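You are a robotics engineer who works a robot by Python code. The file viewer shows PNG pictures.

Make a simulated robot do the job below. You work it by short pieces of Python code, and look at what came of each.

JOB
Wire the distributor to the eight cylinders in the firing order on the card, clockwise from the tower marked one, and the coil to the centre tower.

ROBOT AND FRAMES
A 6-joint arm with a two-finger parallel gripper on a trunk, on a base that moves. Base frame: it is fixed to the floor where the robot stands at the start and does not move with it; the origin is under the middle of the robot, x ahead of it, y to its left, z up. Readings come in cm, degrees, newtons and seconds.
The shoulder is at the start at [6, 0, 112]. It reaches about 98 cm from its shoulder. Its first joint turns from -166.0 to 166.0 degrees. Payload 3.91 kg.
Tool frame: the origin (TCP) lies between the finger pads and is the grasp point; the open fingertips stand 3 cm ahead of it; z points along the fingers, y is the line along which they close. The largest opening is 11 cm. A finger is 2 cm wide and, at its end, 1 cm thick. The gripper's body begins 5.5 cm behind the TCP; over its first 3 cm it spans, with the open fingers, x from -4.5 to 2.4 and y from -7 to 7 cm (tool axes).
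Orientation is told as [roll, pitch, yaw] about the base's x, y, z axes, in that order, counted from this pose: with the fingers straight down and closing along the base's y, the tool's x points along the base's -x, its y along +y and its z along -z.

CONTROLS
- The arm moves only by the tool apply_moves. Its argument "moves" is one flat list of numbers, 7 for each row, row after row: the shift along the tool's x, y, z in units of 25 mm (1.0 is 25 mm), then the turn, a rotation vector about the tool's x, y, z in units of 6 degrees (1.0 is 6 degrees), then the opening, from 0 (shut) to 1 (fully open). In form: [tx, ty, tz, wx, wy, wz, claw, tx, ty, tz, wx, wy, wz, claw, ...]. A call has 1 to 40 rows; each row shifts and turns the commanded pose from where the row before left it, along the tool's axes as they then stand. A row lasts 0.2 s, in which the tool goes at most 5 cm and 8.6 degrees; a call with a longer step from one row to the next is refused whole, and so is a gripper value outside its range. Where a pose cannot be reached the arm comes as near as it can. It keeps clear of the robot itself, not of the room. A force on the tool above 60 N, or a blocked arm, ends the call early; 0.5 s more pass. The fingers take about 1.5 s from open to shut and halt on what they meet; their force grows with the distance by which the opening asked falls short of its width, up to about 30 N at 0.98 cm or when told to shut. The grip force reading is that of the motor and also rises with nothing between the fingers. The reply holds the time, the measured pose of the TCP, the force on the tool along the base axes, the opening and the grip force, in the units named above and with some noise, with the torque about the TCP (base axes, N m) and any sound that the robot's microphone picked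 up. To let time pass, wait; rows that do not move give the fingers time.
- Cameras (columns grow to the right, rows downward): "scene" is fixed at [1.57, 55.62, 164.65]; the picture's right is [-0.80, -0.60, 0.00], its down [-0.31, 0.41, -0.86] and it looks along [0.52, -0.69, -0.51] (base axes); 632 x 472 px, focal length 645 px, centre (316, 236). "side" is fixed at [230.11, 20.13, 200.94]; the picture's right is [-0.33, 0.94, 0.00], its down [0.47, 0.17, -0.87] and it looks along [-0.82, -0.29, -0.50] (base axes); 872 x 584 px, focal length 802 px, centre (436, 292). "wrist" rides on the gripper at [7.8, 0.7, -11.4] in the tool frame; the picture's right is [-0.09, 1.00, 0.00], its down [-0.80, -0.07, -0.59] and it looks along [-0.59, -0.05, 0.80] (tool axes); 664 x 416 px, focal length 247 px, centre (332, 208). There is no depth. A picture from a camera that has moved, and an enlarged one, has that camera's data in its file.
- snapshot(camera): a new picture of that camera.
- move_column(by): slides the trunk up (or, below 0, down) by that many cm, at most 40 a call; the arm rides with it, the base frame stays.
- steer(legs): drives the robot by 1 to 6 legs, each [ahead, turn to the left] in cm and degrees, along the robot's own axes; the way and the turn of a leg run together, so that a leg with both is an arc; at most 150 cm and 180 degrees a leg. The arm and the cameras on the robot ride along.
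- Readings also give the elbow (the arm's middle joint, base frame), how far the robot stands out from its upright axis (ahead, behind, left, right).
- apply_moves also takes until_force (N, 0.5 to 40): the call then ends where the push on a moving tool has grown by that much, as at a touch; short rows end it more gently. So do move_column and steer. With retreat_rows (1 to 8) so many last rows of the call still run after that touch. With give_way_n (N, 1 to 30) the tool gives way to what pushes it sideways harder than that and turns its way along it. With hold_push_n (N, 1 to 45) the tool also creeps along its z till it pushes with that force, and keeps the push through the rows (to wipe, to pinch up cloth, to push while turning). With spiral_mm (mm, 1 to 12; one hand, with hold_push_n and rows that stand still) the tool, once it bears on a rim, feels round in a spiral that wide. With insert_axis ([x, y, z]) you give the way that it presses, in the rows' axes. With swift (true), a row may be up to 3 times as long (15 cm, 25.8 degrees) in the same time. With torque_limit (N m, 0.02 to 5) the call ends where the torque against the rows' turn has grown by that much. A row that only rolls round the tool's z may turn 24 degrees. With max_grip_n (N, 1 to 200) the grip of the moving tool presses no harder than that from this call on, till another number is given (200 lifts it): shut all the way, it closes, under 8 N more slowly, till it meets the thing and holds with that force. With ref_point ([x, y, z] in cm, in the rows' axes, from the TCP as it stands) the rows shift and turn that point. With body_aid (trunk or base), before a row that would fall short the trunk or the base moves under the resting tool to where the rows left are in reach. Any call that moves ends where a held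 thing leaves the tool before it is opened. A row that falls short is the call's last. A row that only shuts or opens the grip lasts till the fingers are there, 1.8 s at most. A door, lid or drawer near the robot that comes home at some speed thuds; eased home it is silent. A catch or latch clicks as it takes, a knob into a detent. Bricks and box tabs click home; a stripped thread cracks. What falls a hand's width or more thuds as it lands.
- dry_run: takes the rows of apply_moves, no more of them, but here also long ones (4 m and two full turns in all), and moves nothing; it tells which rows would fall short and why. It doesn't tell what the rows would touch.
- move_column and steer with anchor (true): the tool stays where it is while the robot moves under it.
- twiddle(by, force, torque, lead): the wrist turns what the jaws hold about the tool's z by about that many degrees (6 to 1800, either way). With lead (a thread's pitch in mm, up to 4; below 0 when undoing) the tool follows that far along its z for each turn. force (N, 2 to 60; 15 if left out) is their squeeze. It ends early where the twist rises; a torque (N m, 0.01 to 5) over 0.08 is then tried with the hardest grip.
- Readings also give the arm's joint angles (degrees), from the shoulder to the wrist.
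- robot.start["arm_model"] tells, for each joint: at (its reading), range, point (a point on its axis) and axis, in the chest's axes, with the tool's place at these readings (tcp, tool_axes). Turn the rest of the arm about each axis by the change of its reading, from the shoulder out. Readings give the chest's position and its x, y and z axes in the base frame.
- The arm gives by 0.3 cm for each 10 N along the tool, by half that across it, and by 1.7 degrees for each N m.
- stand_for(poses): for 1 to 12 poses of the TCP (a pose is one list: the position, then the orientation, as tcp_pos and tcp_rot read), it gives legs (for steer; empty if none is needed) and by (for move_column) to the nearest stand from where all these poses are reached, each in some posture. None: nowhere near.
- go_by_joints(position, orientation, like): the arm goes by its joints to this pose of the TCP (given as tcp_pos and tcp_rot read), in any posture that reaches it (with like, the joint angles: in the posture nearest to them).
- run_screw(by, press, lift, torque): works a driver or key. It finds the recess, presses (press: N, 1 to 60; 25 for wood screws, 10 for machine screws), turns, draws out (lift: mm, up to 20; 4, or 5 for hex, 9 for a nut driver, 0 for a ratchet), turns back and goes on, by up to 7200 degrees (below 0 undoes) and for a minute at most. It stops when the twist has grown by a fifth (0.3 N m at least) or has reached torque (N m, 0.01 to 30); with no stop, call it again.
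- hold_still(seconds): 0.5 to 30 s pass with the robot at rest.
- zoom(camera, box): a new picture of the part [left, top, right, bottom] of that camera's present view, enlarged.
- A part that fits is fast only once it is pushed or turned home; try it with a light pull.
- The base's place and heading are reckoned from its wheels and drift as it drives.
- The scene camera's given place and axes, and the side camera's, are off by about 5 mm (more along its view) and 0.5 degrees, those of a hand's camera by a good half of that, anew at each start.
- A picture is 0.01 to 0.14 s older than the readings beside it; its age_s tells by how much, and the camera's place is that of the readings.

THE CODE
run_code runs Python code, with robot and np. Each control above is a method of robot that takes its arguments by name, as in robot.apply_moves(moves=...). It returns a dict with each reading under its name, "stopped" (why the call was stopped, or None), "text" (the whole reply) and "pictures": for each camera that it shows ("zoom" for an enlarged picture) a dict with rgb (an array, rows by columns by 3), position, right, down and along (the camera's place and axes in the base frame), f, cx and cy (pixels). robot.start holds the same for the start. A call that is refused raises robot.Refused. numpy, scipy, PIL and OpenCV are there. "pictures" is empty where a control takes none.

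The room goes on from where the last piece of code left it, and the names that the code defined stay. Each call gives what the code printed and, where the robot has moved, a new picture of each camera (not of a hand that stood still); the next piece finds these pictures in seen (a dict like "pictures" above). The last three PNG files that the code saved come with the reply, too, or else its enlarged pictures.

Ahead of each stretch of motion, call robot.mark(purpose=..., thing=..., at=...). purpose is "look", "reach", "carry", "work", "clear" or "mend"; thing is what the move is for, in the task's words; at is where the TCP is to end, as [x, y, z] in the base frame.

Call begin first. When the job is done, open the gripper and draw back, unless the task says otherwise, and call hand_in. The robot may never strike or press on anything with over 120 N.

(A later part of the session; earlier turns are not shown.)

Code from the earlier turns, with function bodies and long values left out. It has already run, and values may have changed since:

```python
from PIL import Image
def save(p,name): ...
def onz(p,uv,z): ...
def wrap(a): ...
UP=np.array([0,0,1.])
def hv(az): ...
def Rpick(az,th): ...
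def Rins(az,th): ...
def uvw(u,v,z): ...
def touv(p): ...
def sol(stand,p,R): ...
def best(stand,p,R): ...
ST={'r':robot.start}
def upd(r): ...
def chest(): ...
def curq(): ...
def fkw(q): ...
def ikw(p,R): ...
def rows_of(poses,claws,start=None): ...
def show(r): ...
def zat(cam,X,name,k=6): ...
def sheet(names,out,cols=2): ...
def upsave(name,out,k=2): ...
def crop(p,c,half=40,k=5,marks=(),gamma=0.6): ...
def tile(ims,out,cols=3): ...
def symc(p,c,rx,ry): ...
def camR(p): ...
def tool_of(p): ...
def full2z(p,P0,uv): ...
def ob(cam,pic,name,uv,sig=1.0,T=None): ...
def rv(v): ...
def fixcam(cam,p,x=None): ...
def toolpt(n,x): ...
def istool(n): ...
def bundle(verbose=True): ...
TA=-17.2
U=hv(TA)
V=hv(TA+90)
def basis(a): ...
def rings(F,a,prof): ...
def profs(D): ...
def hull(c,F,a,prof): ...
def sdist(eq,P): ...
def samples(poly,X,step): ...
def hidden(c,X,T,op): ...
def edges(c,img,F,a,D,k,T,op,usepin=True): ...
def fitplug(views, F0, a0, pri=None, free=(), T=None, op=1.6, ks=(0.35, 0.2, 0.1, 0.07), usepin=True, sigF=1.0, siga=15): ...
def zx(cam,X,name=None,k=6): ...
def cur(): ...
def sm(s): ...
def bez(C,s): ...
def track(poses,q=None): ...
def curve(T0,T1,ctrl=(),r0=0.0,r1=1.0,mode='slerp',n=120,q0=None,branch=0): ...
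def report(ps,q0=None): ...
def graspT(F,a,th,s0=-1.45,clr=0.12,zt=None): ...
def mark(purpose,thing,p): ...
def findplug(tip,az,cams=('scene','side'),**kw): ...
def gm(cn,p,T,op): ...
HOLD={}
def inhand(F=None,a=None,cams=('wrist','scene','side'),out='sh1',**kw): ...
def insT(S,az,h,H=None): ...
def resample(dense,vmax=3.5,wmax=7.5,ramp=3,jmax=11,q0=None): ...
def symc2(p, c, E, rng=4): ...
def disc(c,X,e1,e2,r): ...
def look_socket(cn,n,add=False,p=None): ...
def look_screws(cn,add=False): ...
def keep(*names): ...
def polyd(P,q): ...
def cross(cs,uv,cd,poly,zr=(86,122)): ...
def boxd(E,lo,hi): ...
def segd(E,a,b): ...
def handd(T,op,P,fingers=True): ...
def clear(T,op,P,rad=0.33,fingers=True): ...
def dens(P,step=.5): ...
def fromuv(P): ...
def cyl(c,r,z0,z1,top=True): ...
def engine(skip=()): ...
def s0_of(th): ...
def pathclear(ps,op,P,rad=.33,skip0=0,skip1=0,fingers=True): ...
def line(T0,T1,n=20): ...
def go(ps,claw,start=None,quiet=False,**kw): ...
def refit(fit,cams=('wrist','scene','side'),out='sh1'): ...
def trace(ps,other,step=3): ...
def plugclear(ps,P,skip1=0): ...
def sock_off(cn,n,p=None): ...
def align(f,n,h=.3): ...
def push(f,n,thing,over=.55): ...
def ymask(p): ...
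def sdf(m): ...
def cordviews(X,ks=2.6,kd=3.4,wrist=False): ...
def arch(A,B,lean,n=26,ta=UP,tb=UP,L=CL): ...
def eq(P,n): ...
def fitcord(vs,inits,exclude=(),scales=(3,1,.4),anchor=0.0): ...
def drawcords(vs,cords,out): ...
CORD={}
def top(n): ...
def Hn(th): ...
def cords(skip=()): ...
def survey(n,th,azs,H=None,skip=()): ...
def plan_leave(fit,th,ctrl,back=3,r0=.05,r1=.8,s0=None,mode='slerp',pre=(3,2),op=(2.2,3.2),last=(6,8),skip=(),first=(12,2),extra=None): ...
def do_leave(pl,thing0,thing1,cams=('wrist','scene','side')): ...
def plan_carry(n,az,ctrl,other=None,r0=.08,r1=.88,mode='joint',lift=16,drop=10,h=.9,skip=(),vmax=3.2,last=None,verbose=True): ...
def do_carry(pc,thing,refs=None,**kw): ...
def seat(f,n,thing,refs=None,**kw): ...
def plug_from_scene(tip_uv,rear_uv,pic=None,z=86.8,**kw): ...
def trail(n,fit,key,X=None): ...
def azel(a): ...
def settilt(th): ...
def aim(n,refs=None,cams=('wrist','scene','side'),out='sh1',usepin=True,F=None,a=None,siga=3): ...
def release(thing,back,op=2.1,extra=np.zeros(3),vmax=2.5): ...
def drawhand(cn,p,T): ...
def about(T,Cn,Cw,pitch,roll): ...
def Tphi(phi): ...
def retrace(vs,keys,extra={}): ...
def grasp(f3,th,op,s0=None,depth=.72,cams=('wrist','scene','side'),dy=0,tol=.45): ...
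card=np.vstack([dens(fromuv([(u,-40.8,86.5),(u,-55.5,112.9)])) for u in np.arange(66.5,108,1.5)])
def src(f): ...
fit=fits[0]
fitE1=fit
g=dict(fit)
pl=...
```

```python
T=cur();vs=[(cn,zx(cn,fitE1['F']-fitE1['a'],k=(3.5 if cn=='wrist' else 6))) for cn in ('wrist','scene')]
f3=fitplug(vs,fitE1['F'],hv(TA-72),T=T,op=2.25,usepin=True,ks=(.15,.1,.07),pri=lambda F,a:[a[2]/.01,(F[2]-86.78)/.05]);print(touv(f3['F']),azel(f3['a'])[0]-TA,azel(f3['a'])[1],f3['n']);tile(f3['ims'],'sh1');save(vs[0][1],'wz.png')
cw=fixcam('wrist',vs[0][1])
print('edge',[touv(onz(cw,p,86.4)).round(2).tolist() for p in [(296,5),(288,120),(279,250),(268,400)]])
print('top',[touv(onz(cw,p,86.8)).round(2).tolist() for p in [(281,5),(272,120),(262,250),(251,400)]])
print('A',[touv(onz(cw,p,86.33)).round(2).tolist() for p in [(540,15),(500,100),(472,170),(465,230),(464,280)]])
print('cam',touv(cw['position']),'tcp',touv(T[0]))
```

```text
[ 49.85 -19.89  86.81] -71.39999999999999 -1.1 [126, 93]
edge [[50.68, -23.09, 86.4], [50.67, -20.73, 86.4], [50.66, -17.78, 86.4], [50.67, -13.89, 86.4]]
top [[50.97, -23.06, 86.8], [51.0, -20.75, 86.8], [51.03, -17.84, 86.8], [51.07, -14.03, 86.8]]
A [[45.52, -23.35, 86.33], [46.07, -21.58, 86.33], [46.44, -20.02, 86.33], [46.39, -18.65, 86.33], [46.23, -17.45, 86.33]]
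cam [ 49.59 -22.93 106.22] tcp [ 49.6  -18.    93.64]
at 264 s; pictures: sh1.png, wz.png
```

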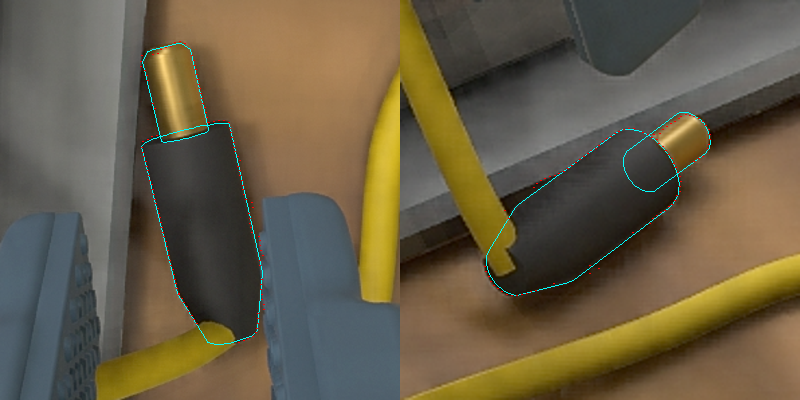

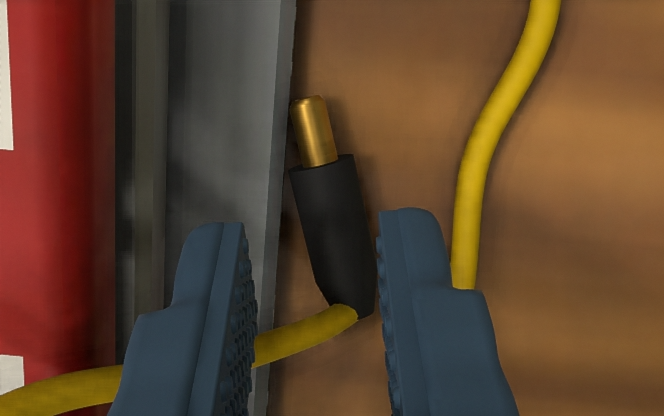

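```python
def hp(F,az,th,lat,z,s0=None):
    h=hv(TA+az);l=np.cross(UP,h);R=Rpick(TA+az,th);c=F+h*(s0_of(th) if s0 is None else s0)+l*lat;c[2]=z
    return (c-R@np.array([-0.97,0,3]),R)
print(touv(f3['F']+np.cross(UP,hv(TA-80)))-touv(f3['F']))
T1=hp(f3['F'],-80,14,-.2,87.3)
mark('reach','lead for cylinder 4, cylinder end',hp(f3['F'],-86,14,-1.1,86.1)[0])
ps=resample(curve(ST['cmd'],T1,[],0,.6),1.2,ramp=2);report(ps)
r=go(ps,2.3/11,start=ST['cmd'],until_force=3.5)
T=cur();vs=[(cn,zx(cn,f3['F']-f3['a'],k=(3.5 if cn=='wrist' else 6))) for cn in ('wrist','scene')]
f4=fitplug(vs,f3['F'],f3['a'],T=T,op=2.25,usepin=True,ks=(.3,.15,.1,.07),pri=lambda F,a:[a[2]/.01,(F[2]-86.8)/.05]);print(touv(f4['F']),azel(f4['a'])[0]-TA,azel(f4['a'])[1],f4['n']);tile(f4['ims'],'sh1');save(vs[0][1],'wz.png')
```

```text
[0.98 0.17 0.  ]
rows 5 margin 18.1 min|q5| 5.4 max dq [0. 1. 0. 4. 1. 4.] end [ -20.   33.  129.  -28.    5. -142.]
t 266.3 stop None err [ 0.16 -0.34 -0.17] [-0.23 -0.47 -0.  ] F [0.4, 0.7, -0.3] Tq [0.0, 0.02, 0.05] open 2.25 0.0 None
[ 49.66 -19.88  87.05] -74.3 9.6 [112, 31]
at 266 s; pictures: scene, wrist, side, sh1.png, wz.png
```

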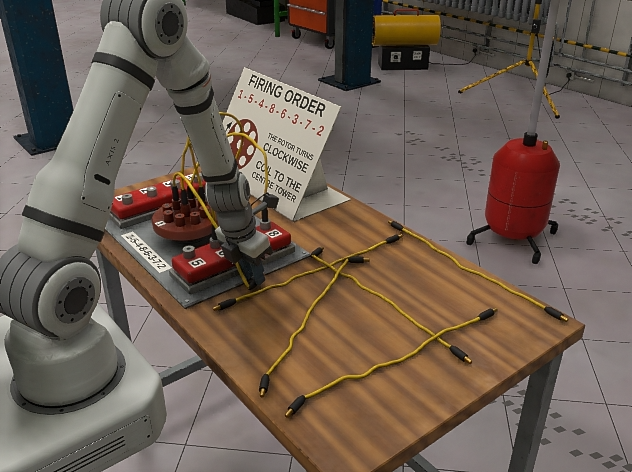

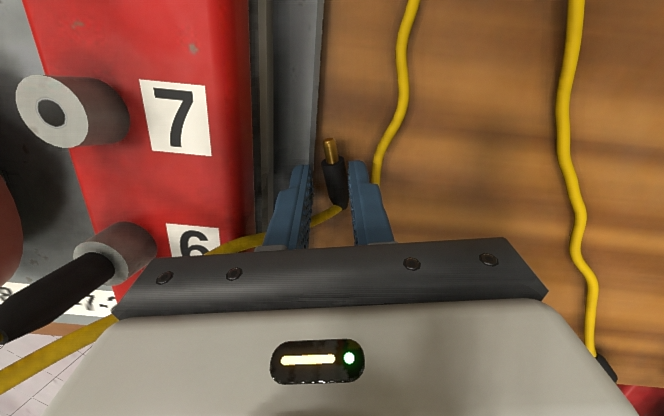

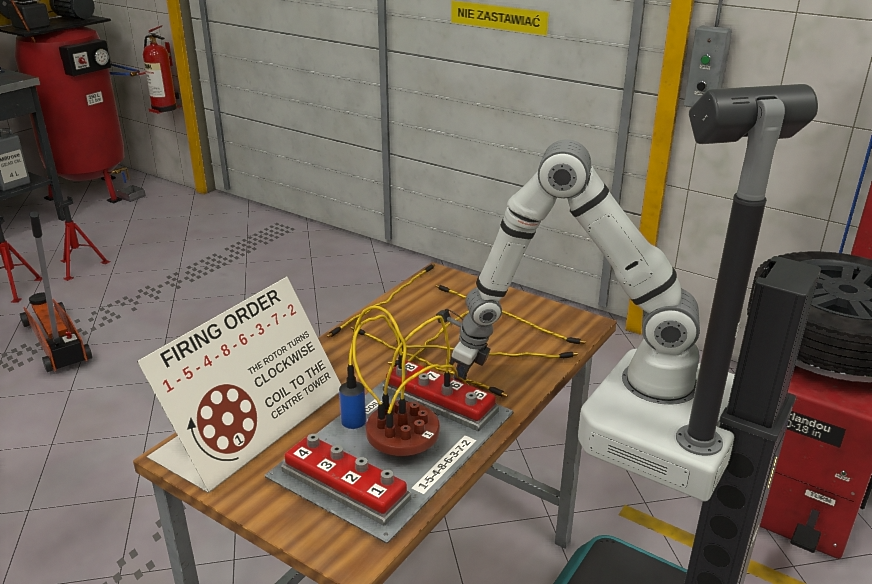

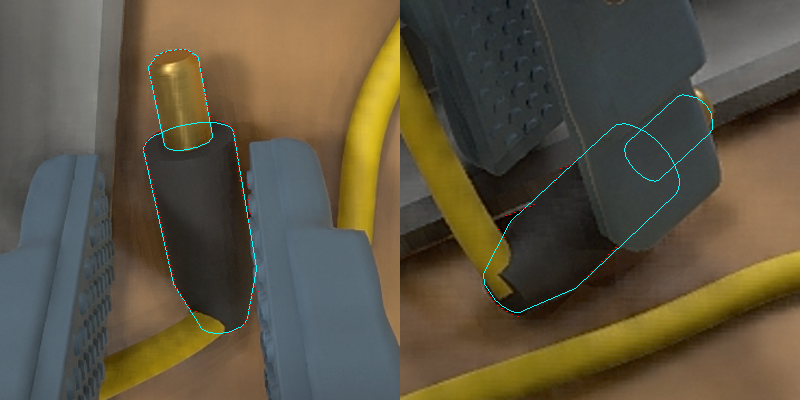

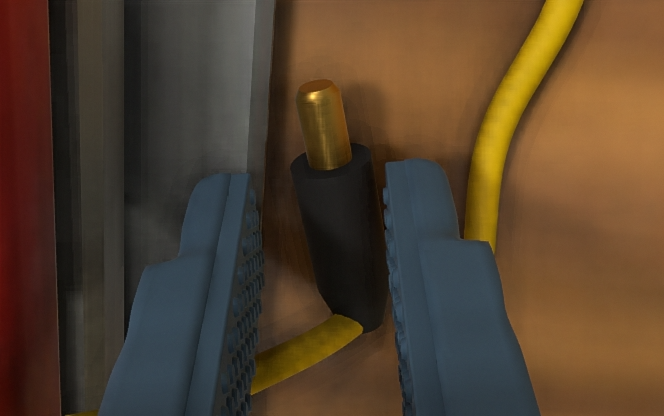

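```python
ims=[]
for el in (10,17):
    a0=hv(TA-75)*np.cos(np.radians(el))+UP*np.sin(np.radians(el));F0=f4['F'].copy();F0[2]=86.75+2.55*np.sin(np.radians(el))
    f5=fitplug(vs,F0,a0,T=T,op=2.25,usepin=True,ks=(.25,.15,.1,.07));print(touv(f5['F']),azel(f5['a'])[0]-TA,azel(f5['a'])[1],f5['n'],f5['sd'],'tool',T[1].T@(f5['F']-T[0]));ims+=f5['ims']
tile(ims,'sh1',4)
a=zx('scene',uvw(53,-17,92),k=6);b=zx('side',uvw(55,-16,95),k=8)
tile([Image.fromarray((255*(np.asarray(x['rgb'])/255.)**.75).astype(np.uint8)) for x in (a,b)],'sh3',2)
print(touv(T[0]),touv(ST['cmd'][0]))
```

```text
[ 49.66 -19.88  87.05] -74.3 9.9 [113, 32] [0.   0.01 0.04 0.15 0.87] tool [0.81 0.22 3.52]
[ 49.66 -19.88  87.05] -74.3 9.9 [113, 32] [0.01 0.01 0.04 0.15 0.89] tool [0.81 0.22 3.52]
[ 49.56 -18.23  90.27] [ 49.3  -17.95  90.45]
at 266 s; pictures: sh1.png, sh3.png
```

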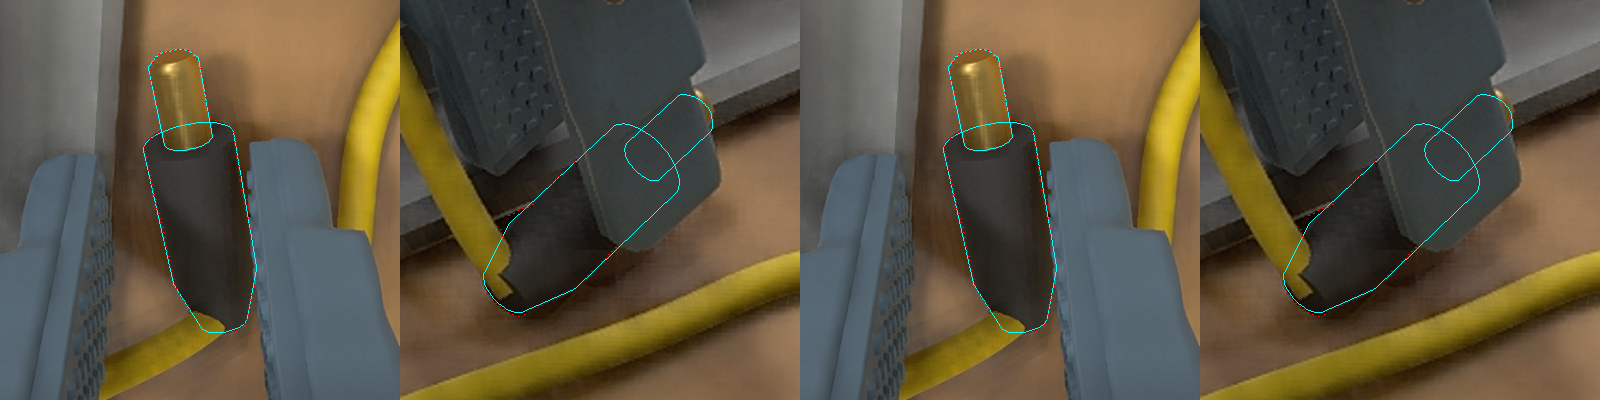

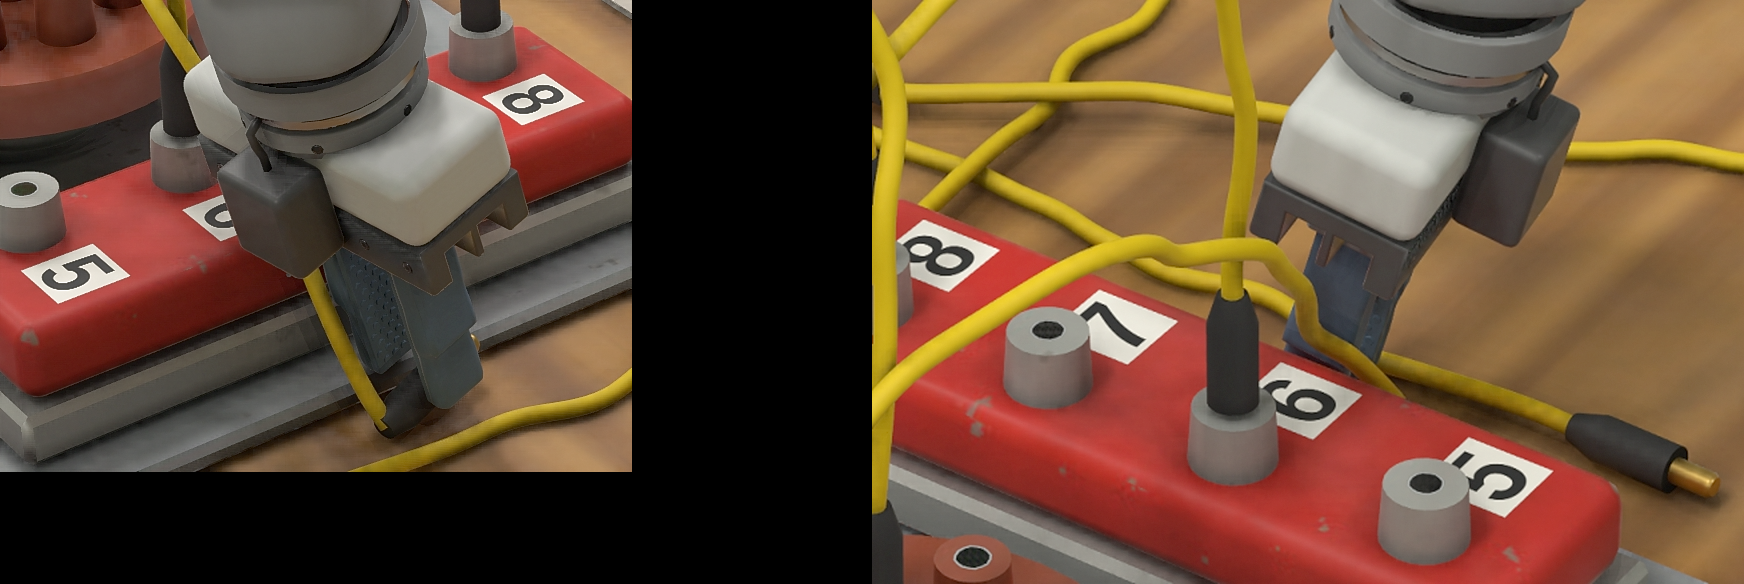

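```python
Fg=f3['F']+hv(TA-80)*(-.03)
ps=[hp(Fg,az,14.5,l,z) for az,l,z in ((-80,-.45,87.27),(-81,-.8,87.2),(-82,-1.0,86.9),(-82,-1.15,86.65),(-82,-1.15,86.5))]
report(ps)
r=go(ps,1.8/11,start=ST['cmd'],until_force=3.5)
if not r['stopped']:
    r=upd(robot.apply_moves(moves=[0,0,0,0,0,0,0],max_grip_n=3));print('open',r['opening'],r['grip_force'],r['ft_force'])
    g1=inhand(f5['F']-U*.7,f5['a'],cams=('wrist','scene'),siga=8,ks=(.3,.2,.12,.07));print(touv(g1['F']),azel(g1['a']))
```

```text
rows 5 margin 17.5 min|q5| 4.0 max dq [0. 0. 1. 6. 0. 6.] end [ -19.   34.  129.  -46.    4. -123.]
t 267.6 stop stopped in row 4: the force on the tool changed by as much as was asked; the commanded pose now lies on the row's line, as far along as the tool got err [ 0.48 -0.36  0.6 ] [-0.56 -0.42  1.03] F [0.8, -0.2, 1.9] Tq [0.0, -0.02, -0.01] open 1.78 0.9 None
at 268 s; pictures: scene, wrist, side
```

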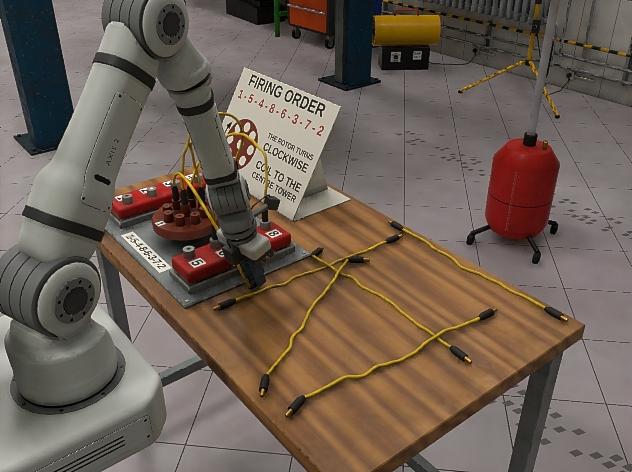

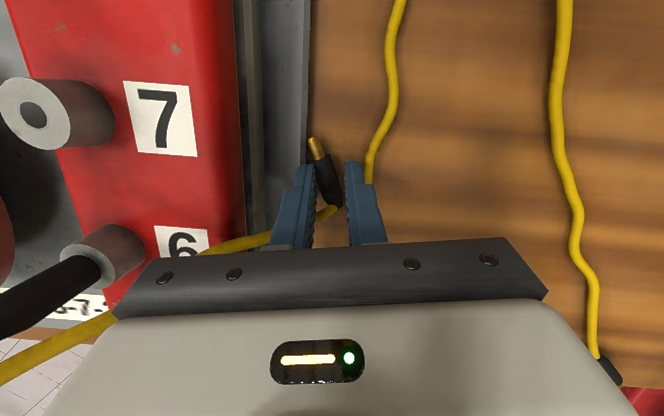

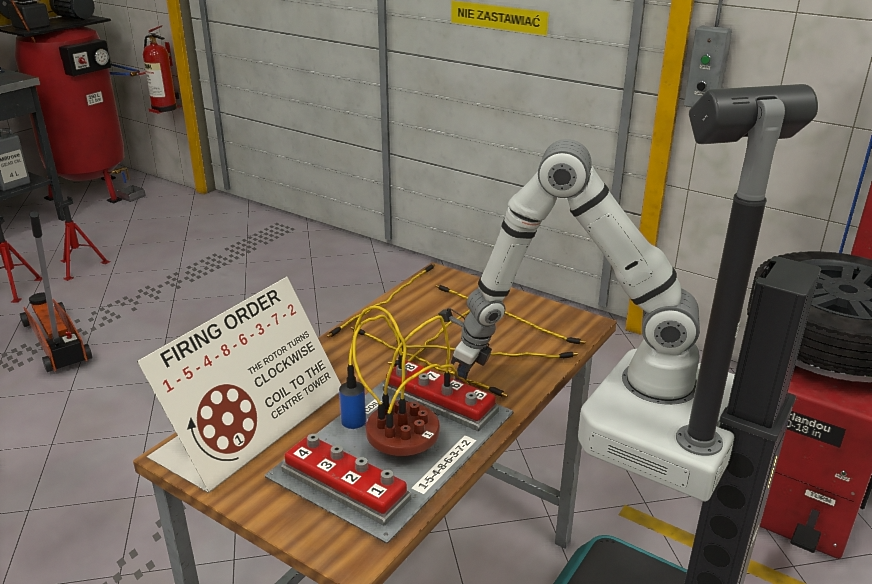

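```python
T=cur();vs=[(cn,zx(cn,f3['F']-f3['a'],k=(3.5 if cn=='wrist' else 6))) for cn in ('wrist','scene')]
f5=fitplug(vs,f3['F']-U*.1,hv(TA-66),T=T,op=1.78,usepin=True,ks=(.4,.25,.15,.1,.07));print(touv(f5['F']),azel(f5['a'])[0]-TA,azel(f5['a'])[1],f5['n'],f5['sd'],'tool',T[1].T@(f5['F']-T[0]));tile(f5['ims'],'sh1')
tile([Image.fromarray((255*(np.asarray(x['rgb'])/255.)**.7).astype(np.uint8)) for _,x in vs],'sh3',2)
for nm,q in (('+u outer rear',(-1,-1.89,3)),('+u outer front',(1,-1.89,3)),('+u inner front',(1,-.89,3)),('other',(-1,1.89,3))): print(nm,touv(T[0]+T[1]@np.array(q)))
print(curq(),touv(fkw(curq())[0]),touv(T[0]))
cw=fixcam('wrist',vs[0][1])
```

```text
[ 49.92 -19.91  86.75] -66.89999999999999 2.3 [101, 32] [0.01 0.01 0.06 0.22 1.27] tool [ 0.85 -0.63  3.85]
+u outer rear [ 50.85 -17.73  87.1 ]
+u outer front [ 51.15 -19.64  87.62]
+u inner front [ 50.16 -19.79  87.61]
other [ 47.12 -18.32  87.07]
[ -19.4   32.9  129.4  -39.1    3.8 -130.3] [ 48.89 -18.08  90.14] [ 48.99 -18.22  90.24]
at 268 s; pictures: sh1.png, sh3.png
```

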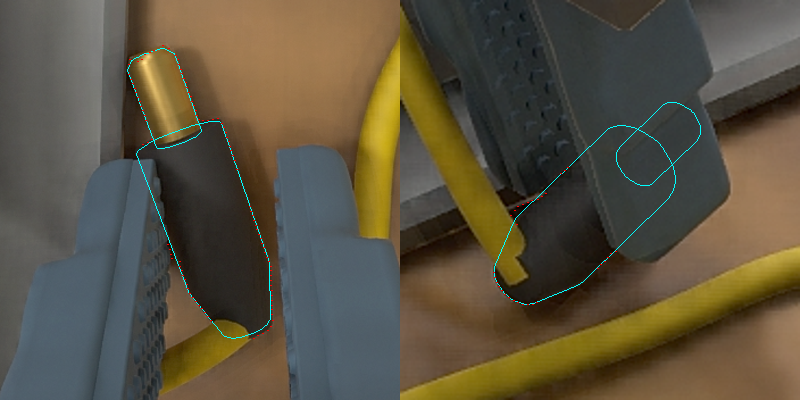

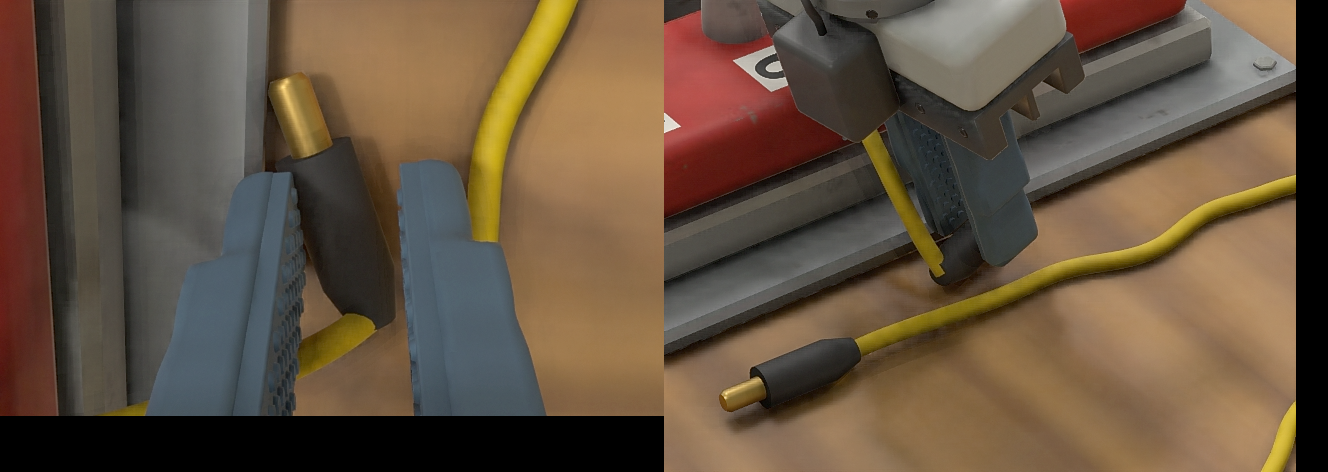

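```python
T0=cur();l=np.cross(UP,hv(TA-81))
ps=[(T0[0]+l*a+UP*b,T0[1]) for a,b in ((-.25,.06),(-.45,.04),(-.6,-.2),(-.74,-.45),(-.78,-.62))]
r=go(ps,1.8/11,start=T0,until_force=4)
T=cur();vs=[(cn,zx(cn,f3['F']-f3['a'],k=(3.5 if cn=='wrist' else 6))) for cn in ('wrist','scene')]
f5=fitplug(vs,f3['F']-U*.6,hv(TA-72),T=T,op=1.78,usepin=True,ks=(.5,.25,.15,.1,.07));print(touv(f5['F']),azel(f5['a'])[0]-TA,azel(f5['a'])[1],f5['n'],f5['sd'],'tool',T[1].T@(f5['F']-T[0]));tile(f5['ims'],'sh1')
tile([Image.fromarray((255*(np.asarray(x['rgb'])/255.)**.7).astype(np.uint8)) for _,x in vs],'sh3',2)
for nm,q in (('+u outer rear',(-1,-1.89,3)),('+u outer front',(1,-1.89,3)),('other',(-1,1.89,3))): print(nm,touv(T[0]+T[1]@np.array(q)))
```

```text
t 269.1 stop stopped in row 5: the force on the tool changed by as much as was asked; the commanded pose now lies on the row's line, as far along as the tool got err [0.12 0.13 0.48] [ 0.26  0.15 -0.85] F [0.9, 0.2, 0.1] Tq [0.01, -0.01, 0.0] open 1.74 0.0 None
[ 48.82 -20.02  86.64] -70.1 -6.8 [44, 45] [0.01 0.02 0.09 0.37 2.  ] tool [ 0.96 -0.23  3.83]
+u outer rear [ 50.15 -17.7   86.95]
+u outer front [ 50.43 -19.62  87.46]
other [ 46.41 -18.24  86.93]
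at 269 s; pictures: scene, wrist, side, sh1.png, sh3.png
```

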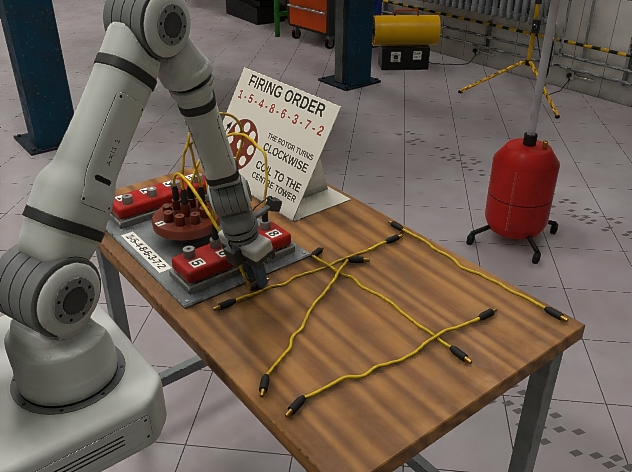

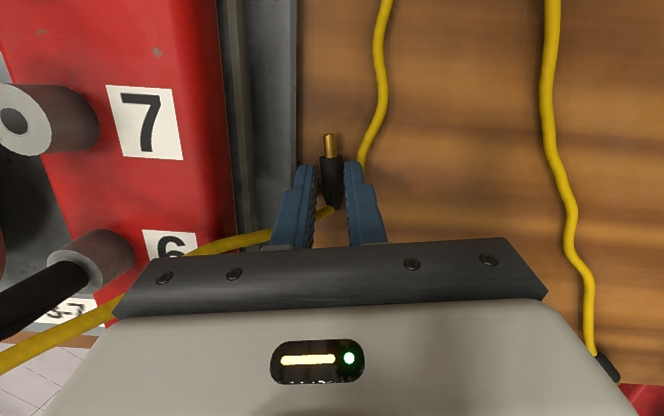

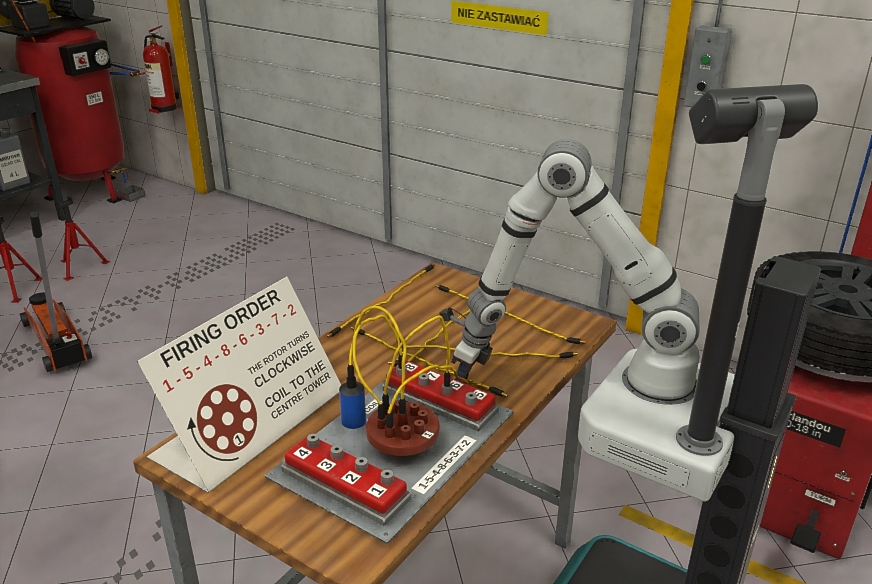

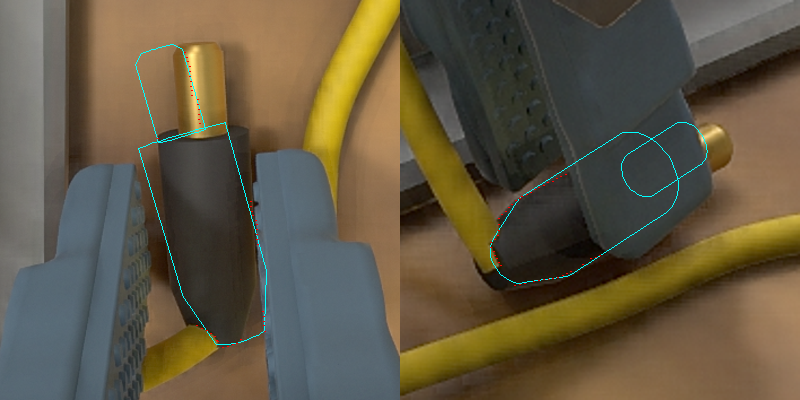

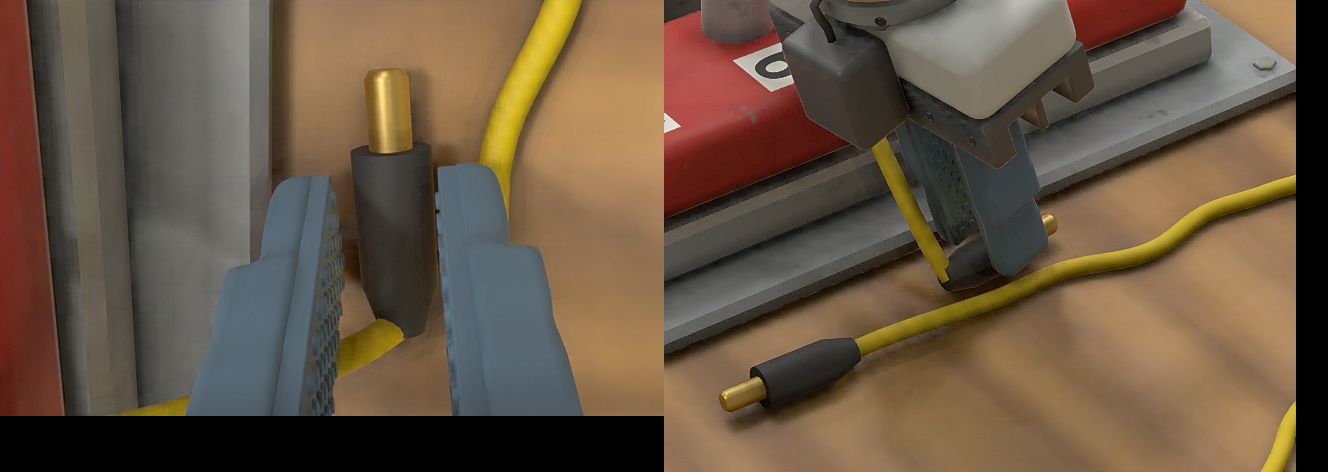

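```python
f5=fitplug(vs,uvw(48.4,-20,86.8),hv(TA-84),T=T,op=1.78,usepin=True,ks=(.3,.15,.1,.07));print(touv(f5['F']),azel(f5['a'])[0]-TA,azel(f5['a'])[1],f5['n'],f5['sd'],'tool',T[1].T@(f5['F']-T[0]));tile(f5['ims'],'sh1')
cw=fixcam('wrist',vs[0][1]);cs_=fixcam('scene',vs[1][1])
print('edge',[touv(onz(cw,p,86.75)).round(2).tolist() for p in [(272,10),(272,120),(272,180)]])
print('A',[touv(onz(cw,p,86.33)).round(2).tolist() for p in [(556,10),(520,80),(498,140),(495,165)]])
print('A scene',[touv(onz(cs_,(p[0]-664,p[1]),86.33)).round(2).tolist() for p in [(900,333),(960,311),(1010,292),(1060,272),(1110,261)]])
print(touv(T[0]),azel(T[1][:,0])[0]-TA,azel(T[1][:,0])[1],curq(),touv(fkw(curq())[0]))
```

```text
[ 48.46 -20.1   86.77] -82.39999999999999 -0.9 [126, 56] [0.   0.01 0.02 0.19 0.49] tool [1.02 0.13 3.71]
edge [[50.68, -22.38, 86.75], [50.67, -20.49, 86.75], [50.66, -19.39, 86.75]]
A [[45.7, -22.67, 86.33], [46.19, -21.44, 86.33], [46.48, -20.33, 86.33], [46.49, -19.86, 86.33]]
A scene [[46.84, -13.91, 86.33], [46.65, -16.24, 86.33], [46.52, -18.24, 86.33], [46.44, -20.29, 86.33], [45.9, -22.06, 86.33]]
[ 48.3  -18.17  90.1 ] -81.89999999999999 14.8 [ -18.8   33.   129.4  -41.6    4.  -127.6] [ 48.33 -18.22  90.06]
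at 269 s; pictures: sh1.png
```

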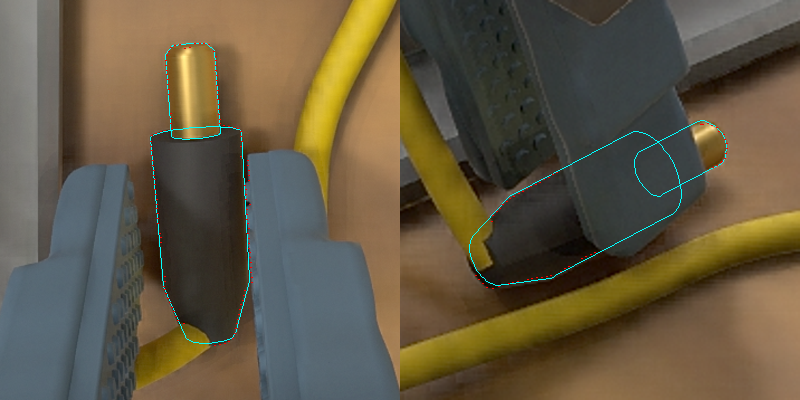

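```python
Fm=uvw(48.76,-20.15,86.77)
T0=cur()
ps=[hp(Fm,az,14.5,l,z) for az,l,z in ((-85,-.15,86.88),(-88.5,0,86.8),(-89,0,86.7),(-89,0,86.45),(-89,0,86.25),(-89,0,86.1))]
report(ps)
r=go(ps,1.8/11,start=T0,until_force=4)
T=cur();vs=[(cn,zx(cn,f5['F']-f5['a'],k=(3.5 if cn=='wrist' else 6))) for cn in ('wrist','scene')]
f6=fitplug(vs,uvw(48.65,-20.1,86.8),hv(TA-87),T=T,op=1.78,usepin=True,ks=(.3,.15,.1,.07));print(touv(f6['F']),azel(f6['a'])[0]-TA,azel(f6['a'])[1],f6['n'],f6['sd'],'tool',T[1].T@(f6['F']-T[0]));tile(f6['ims'],'sh1')
tile([Image.fromarray((255*(np.asarray(x['rgb'])/255.)**.7).astype(np.uint8)) for _,x in vs],'sh3',2)
for nm,q in (('+u outer rear',(-1,-1.87,3)),('+u outer front',(1,-1.87,3)),('other',(-1,1.87,3))): print(nm,touv(T[0]+T[1]@np.array(q)))
```

```text
rows 6 margin 17.9 min|q5| 5.3 max dq [1. 0. 0. 4. 1. 8.] end [ -20.   34.  129.  -56.    6. -104.]
t 270.8 stop None err [-0.08 -0.09  0.14] [-0.04  0.03 -0.21] F [0.7, -0.1, 2.3] Tq [-0.02, 0.04, 0.02] open 1.76 0.1 None
[ 48.78 -20.09  86.71] -83.8 0.3 [116, 29] [0.   0.01 0.02 0.15 0.64] tool [ 1.13 -0.08  3.05]
+u outer rear [ 50.54 -17.99  86.23]
+u outer front [ 50.57 -19.92  86.73]
other [ 46.8  -18.04  86.23]
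at 271 s; pictures: scene, wrist, side, sh1.png, sh3.png
```

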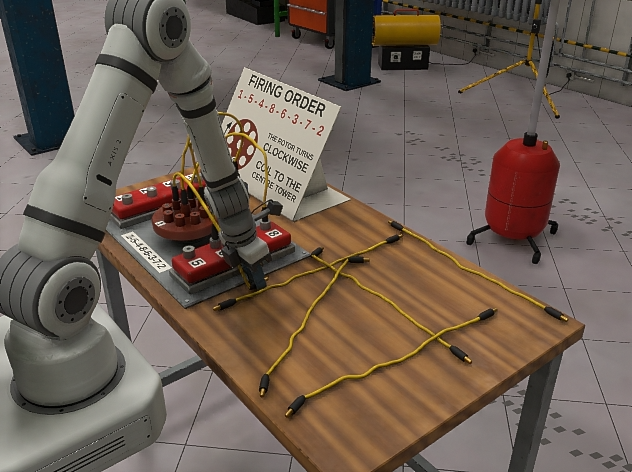

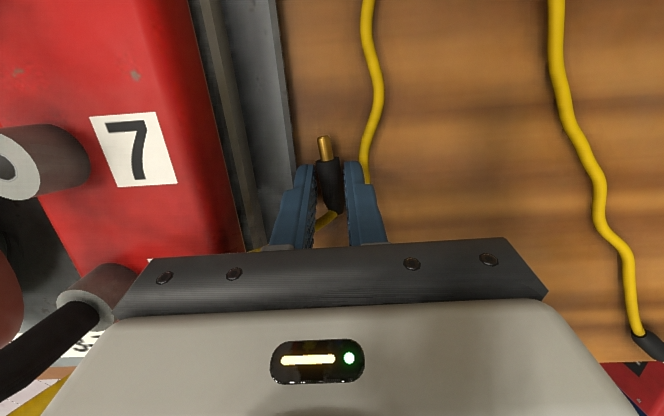

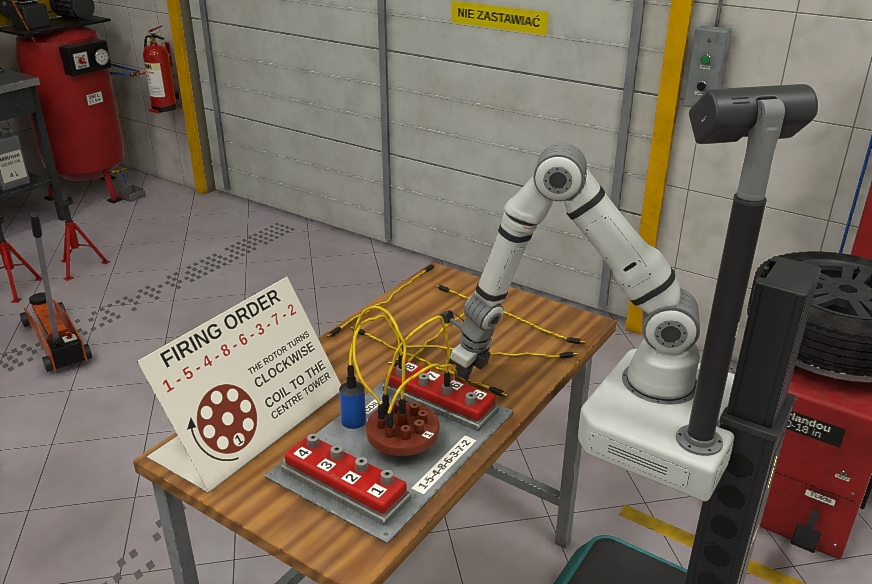

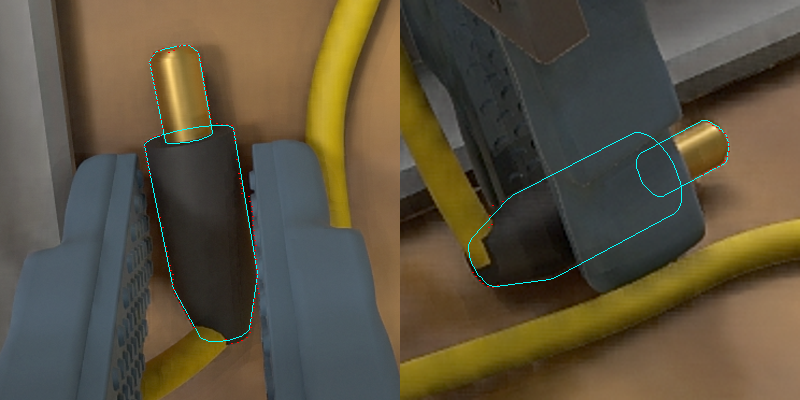

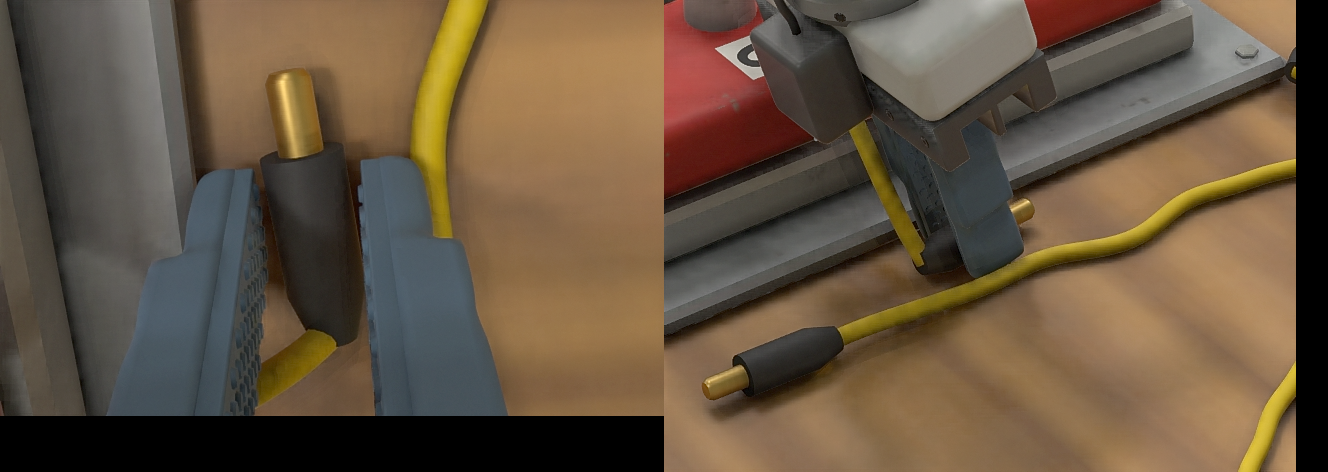

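```python
Tc=ST['cmd'];T1=(Tc[0]+V*.13,Tc[1])
r=go([T1,T1],[1.8/11,0],start=Tc)
f=inhand(f6['F'],hv(TA-89),cams=('wrist','scene'),siga=4,ks=(.2,.12,.07),usepin=True);HOLD.update(F=f['Ft'],a=f['at']);print(HOLD)
HOLD['F']=HOLD['F']*[1,0,1];HOLD['a']=HOLD['a']*[1,0,1]
survey('c4',14,[-115,-120,-125],H=HOLD,skip=('4',))
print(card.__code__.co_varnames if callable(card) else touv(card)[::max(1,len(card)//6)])
```

```text
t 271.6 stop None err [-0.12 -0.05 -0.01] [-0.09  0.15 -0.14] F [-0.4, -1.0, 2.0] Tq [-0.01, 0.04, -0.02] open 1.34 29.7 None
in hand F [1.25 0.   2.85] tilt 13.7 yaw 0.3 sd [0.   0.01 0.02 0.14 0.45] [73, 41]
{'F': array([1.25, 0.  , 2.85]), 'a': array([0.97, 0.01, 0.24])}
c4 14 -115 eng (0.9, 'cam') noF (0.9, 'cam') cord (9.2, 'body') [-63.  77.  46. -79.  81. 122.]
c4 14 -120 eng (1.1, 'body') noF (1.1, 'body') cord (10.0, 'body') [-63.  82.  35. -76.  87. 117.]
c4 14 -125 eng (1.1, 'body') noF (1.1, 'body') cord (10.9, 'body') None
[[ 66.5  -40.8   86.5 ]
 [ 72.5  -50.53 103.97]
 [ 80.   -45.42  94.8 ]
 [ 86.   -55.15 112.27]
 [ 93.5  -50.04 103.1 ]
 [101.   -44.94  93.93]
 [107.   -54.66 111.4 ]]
at 272 s; pictures: scene, wrist, side, sh1.png
```

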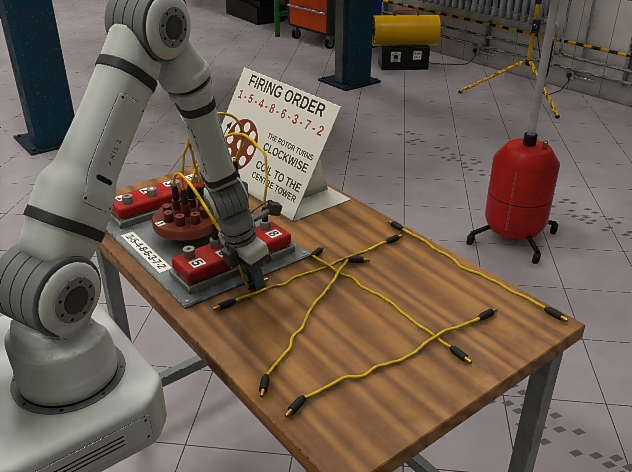

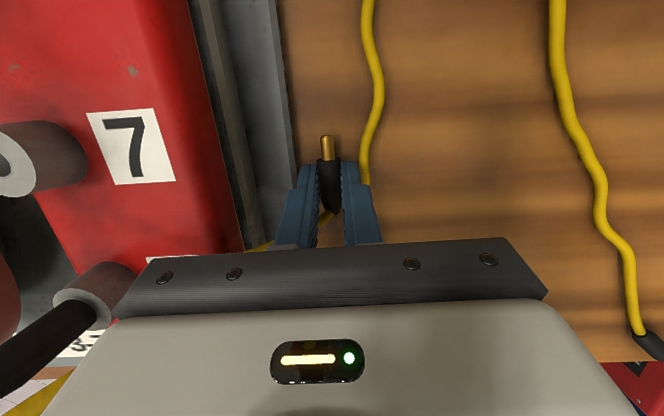

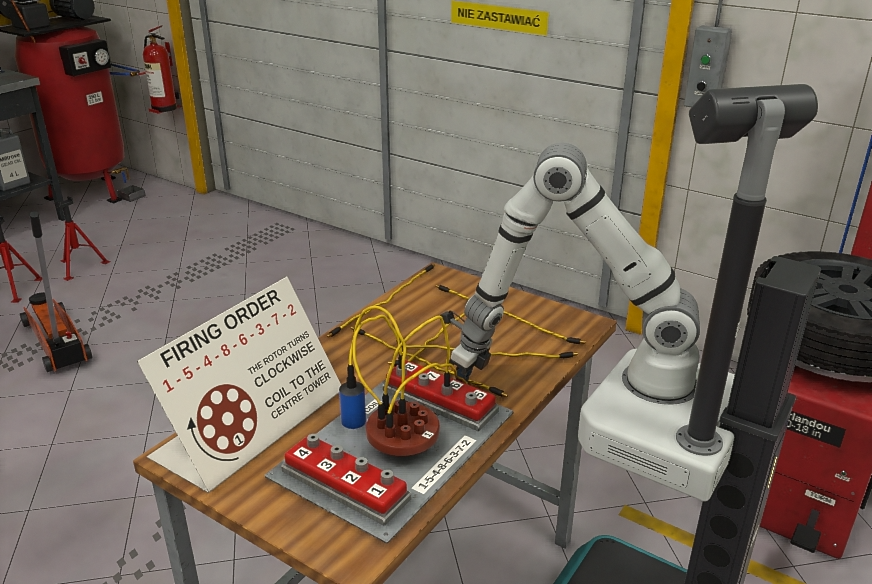

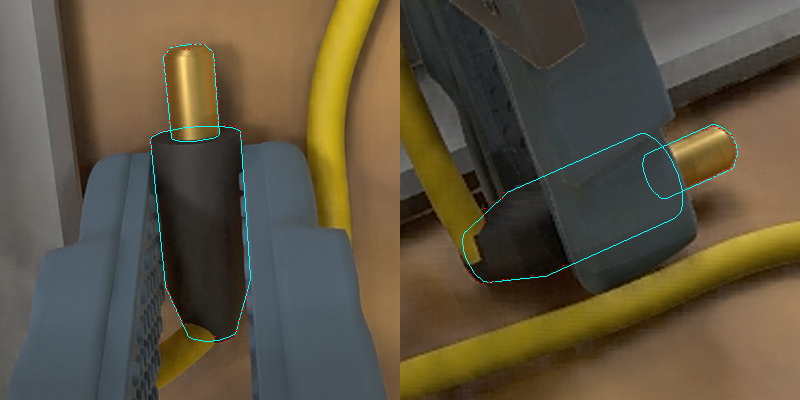

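```python
for r1 in (.75,.85):
    pc=plan_carry('c4',-119,[uvw(46,6,108),uvw(78,14,106),uvw(106,-2,108)],other='T4',r0=.06,r1=r1,mode='joint',lift=14,drop=12,last=hv(TA+60)*3,h=.8,skip=('4',))
    print(track(pc['ps']).round(0)[::4].tolist())
    print([clear(T,1.4,engine(),0)[0] for T in pc['ps']])
```

```text
rows 43 margin 6.9 min|q5| 6.1 max dq [ 4.  5.  7.  9.  4. 11.] end [-63.  78.  40. -77.  86. 118.]
cords ((4.0, 'body'), 4) engine ((1.5, 'cam'), 42) plug-eng (3.2, 40) plug-cords (9.0, 8)
seated: eng (1.1, 'body') cords (9.9, 'body') [-63.  81.  38. -77.  86. 119.]
[ 49. -20.  87.] pin az/el -89 1 tool -90 -75 span 33 other in tool [  3. -30. -14.]
[ 49. -17.  94.] pin az/el -94 2 tool -96 -74 span 31 other in tool [  1. -30.  -7.]
[ 51. -11.  99.] pin az/el -115 8 tool -110 -69 span 28 other in tool [ -4. -28.  -3.]
[ 55.  -6. 102.] pin az/el -141 14 tool -117 -60 span 25 other in tool [-10. -24.   1.]
[ 61.  -2. 104.] pin az/el -169 12 tool -118 -50 span 22 other in tool [-15. -17.   5.]
[ 67.  -1. 104.] pin az/el 169 -1 tool -118 -40 span 19 other in tool [-16.  -8.  10.]
[ 73.  -1. 105.] pin az/el 155 -22 tool -118 -32 span 17 other in tool [-12.  -1.  13.]
[ 80.  -2. 105.] pin az/el 146 -48 tool -118 -24 span 16 other in tool [-6.  2. 15.]
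[ 87.  -7. 105.] pin az/el 141 -75 tool -118 -17 span 16 other in tool [-0. -2. 15.]
[ 92. -17. 104.] pin az/el 101 -90 tool -119 -14 span 16 other in tool [  1. -12.   9.]
[ 91. -27.  99.] pin az/el 101 -90 tool -119 -14 span 16 other in tool [ -3. -15.  -2.]
[ 90. -28.  96.] pin az/el 101 -90 tool -119 -14 span 16 other in tool [ -5. -15.  -4.]
[[-20.0, 34.0, 129.0, -56.0, 6.0, -105.0], [-23.0, 22.0, 134.0, -35.0, 13.0, -118.0], [-37.0, 12.0, 139.0, -48.0, 24.0, -75.0], [-54.0, 10.0, 139.0, -52.0, 39.0, -31.0], [-68.0, 15.0, 132.0, -53.0, 53.0, 9.0], [-76.0, 23.0, 123.0, -54.0, 65.0, 42.0], [-80.0, 32.0, 111.0, -57.0, 75.0, 71.0], [-81.0, 41.0, 97.0, -60.0, 84.0, 97.0], [-79.0, 52.0, 79.0, -66.0, 92.0, 119.0], [-72.0, 66.0, 53.0, -73.0, 93.0, 121.0], [-64.0, 76.0, 41.0, -76.0, 87.0, 117.0]]
[2.2, 2.9, 3.7, 4.1, 4.3, 4.7, 5.3, 5.8, 6.4, 6.5, 6.6, 7.1, 7.6, 8.3, 9.1, 9.9, 10.7, 11.6, 12.4, 13.2, 13.9, 13.8, 13.5, 13.3, 13.2, 13.3, 13.4, 13.4, 13.6, 13.0, 12.0, 11.4, 11.1, 11.2, 11.4, 10.1, 8.8, 7.8, 6.6, 4.9, 3.0, 1.9, 1.5]
rows 41 margin 7.0 min|q5| 6.1 max dq [ 5.  5.  6. 10.  4. 11.] end [-63.  78.  40. -77.  86. 118.]
cords ((3.9, 'body'), 5) engine ((1.5, 'cam'), 40) plug-eng (3.2, 38) plug-cords (8.8, 8)
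seated: eng (1.1, 'body') cords (9.9, 'body') [-63.  81.  38. -77.  86. 119.]
[ 49. -20.  87.] pin az/el -89 1 tool -90 -75 span 33 other in tool [  3. -30. -14.]
[ 49. -17.  94.] pin az/el -94 2 tool -95 -74 span 31 other in tool [  2. -30.  -7.]
[ 51. -10. 100.] pin az/el -114 7 tool -110 -69 span 28 other in tool [ -2. -28.  -2.]
[ 57.  -5. 102.] pin az/el -139 14 tool -116 -61 span 25 other in tool [ -7. -24.   2.]
[ 64.  -1. 104.] pin az/el -166 13 tool -118 -51 span 21 other in tool [-11. -17.   7.]
[ 71.  -1. 105.] pin az/el 171 1 tool -118 -41 span 17 other in tool [-12.  -9.  11.]
[ 78.  -2. 105.] pin az/el 156 -20 tool -118 -33 span 16 other in tool [-8. -3. 14.]
[ 85.  -5. 105.] pin az/el 147 -44 tool -118 -25 span 16 other in tool [-2. -2. 15.]
[ 90. -12. 105.] pin az/el 142 -72 tool -118 -18 span 16 other in tool [ 2. -8. 12.]
[ 92. -23. 102.] pin az/el 101 -90 tool -119 -14 span 16 other in tool [ -0. -15.   3.]
[ 90. -28.  96.] pin az/el 101 -90 tool -119 -14 span 16 other in tool [ -5. -15.  -4.]
[ 90. -28.  96.] pin az/el 101 -90 tool -119 -14 span 16 other in tool [ -5. -15.  -4.]
[[-20.0, 34.0, 129.0, -56.0, 6.0, -105.0], [-23.0, 21.0, 134.0, -34.0, 13.0, -120.0], [-38.0, 10.0, 140.0, -45.0, 25.0, -77.0], [-57.0, 10.0, 137.0, -49.0, 40.0, -34.0], [-71.0, 17.0, 128.0, -50.0, 55.0, 5.0], [-77.0, 26.0, 116.0, -52.0, 67.0, 36.0], [-79.0, 36.0, 101.0, -55.0, 77.0, 63.0], [-79.0, 46.0, 85.0, -61.0, 86.0, 87.0], [-75.0, 58.0, 65.0, -68.0, 91.0, 107.0], [-67.0, 71.0, 44.0, -75.0, 90.0, 117.0], [-63.0, 78.0, 40.0, -77.0, 86.0, 118.0]]
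[2.2, 2.9, 3.7, 4.1, 4.4, 4.8, 5.4, 6.1, 6.5, 6.5, 6.9, 7.5, 8.3, 9.3, 10.4, 11.4, 12.4, 13.4, 14.0, 13.9, 13.7, 13.5, 13.4, 13.4, 13.6, 13.7, 12.8, 12.0, 11.1, 10.6, 10.5, 10.6, 10.8, 10.4, 8.7, 7.7, 6.6, 4.8, 3.0, 1.9, 1.5]
at 272 s; pictures: none, as the robot has not moved
```

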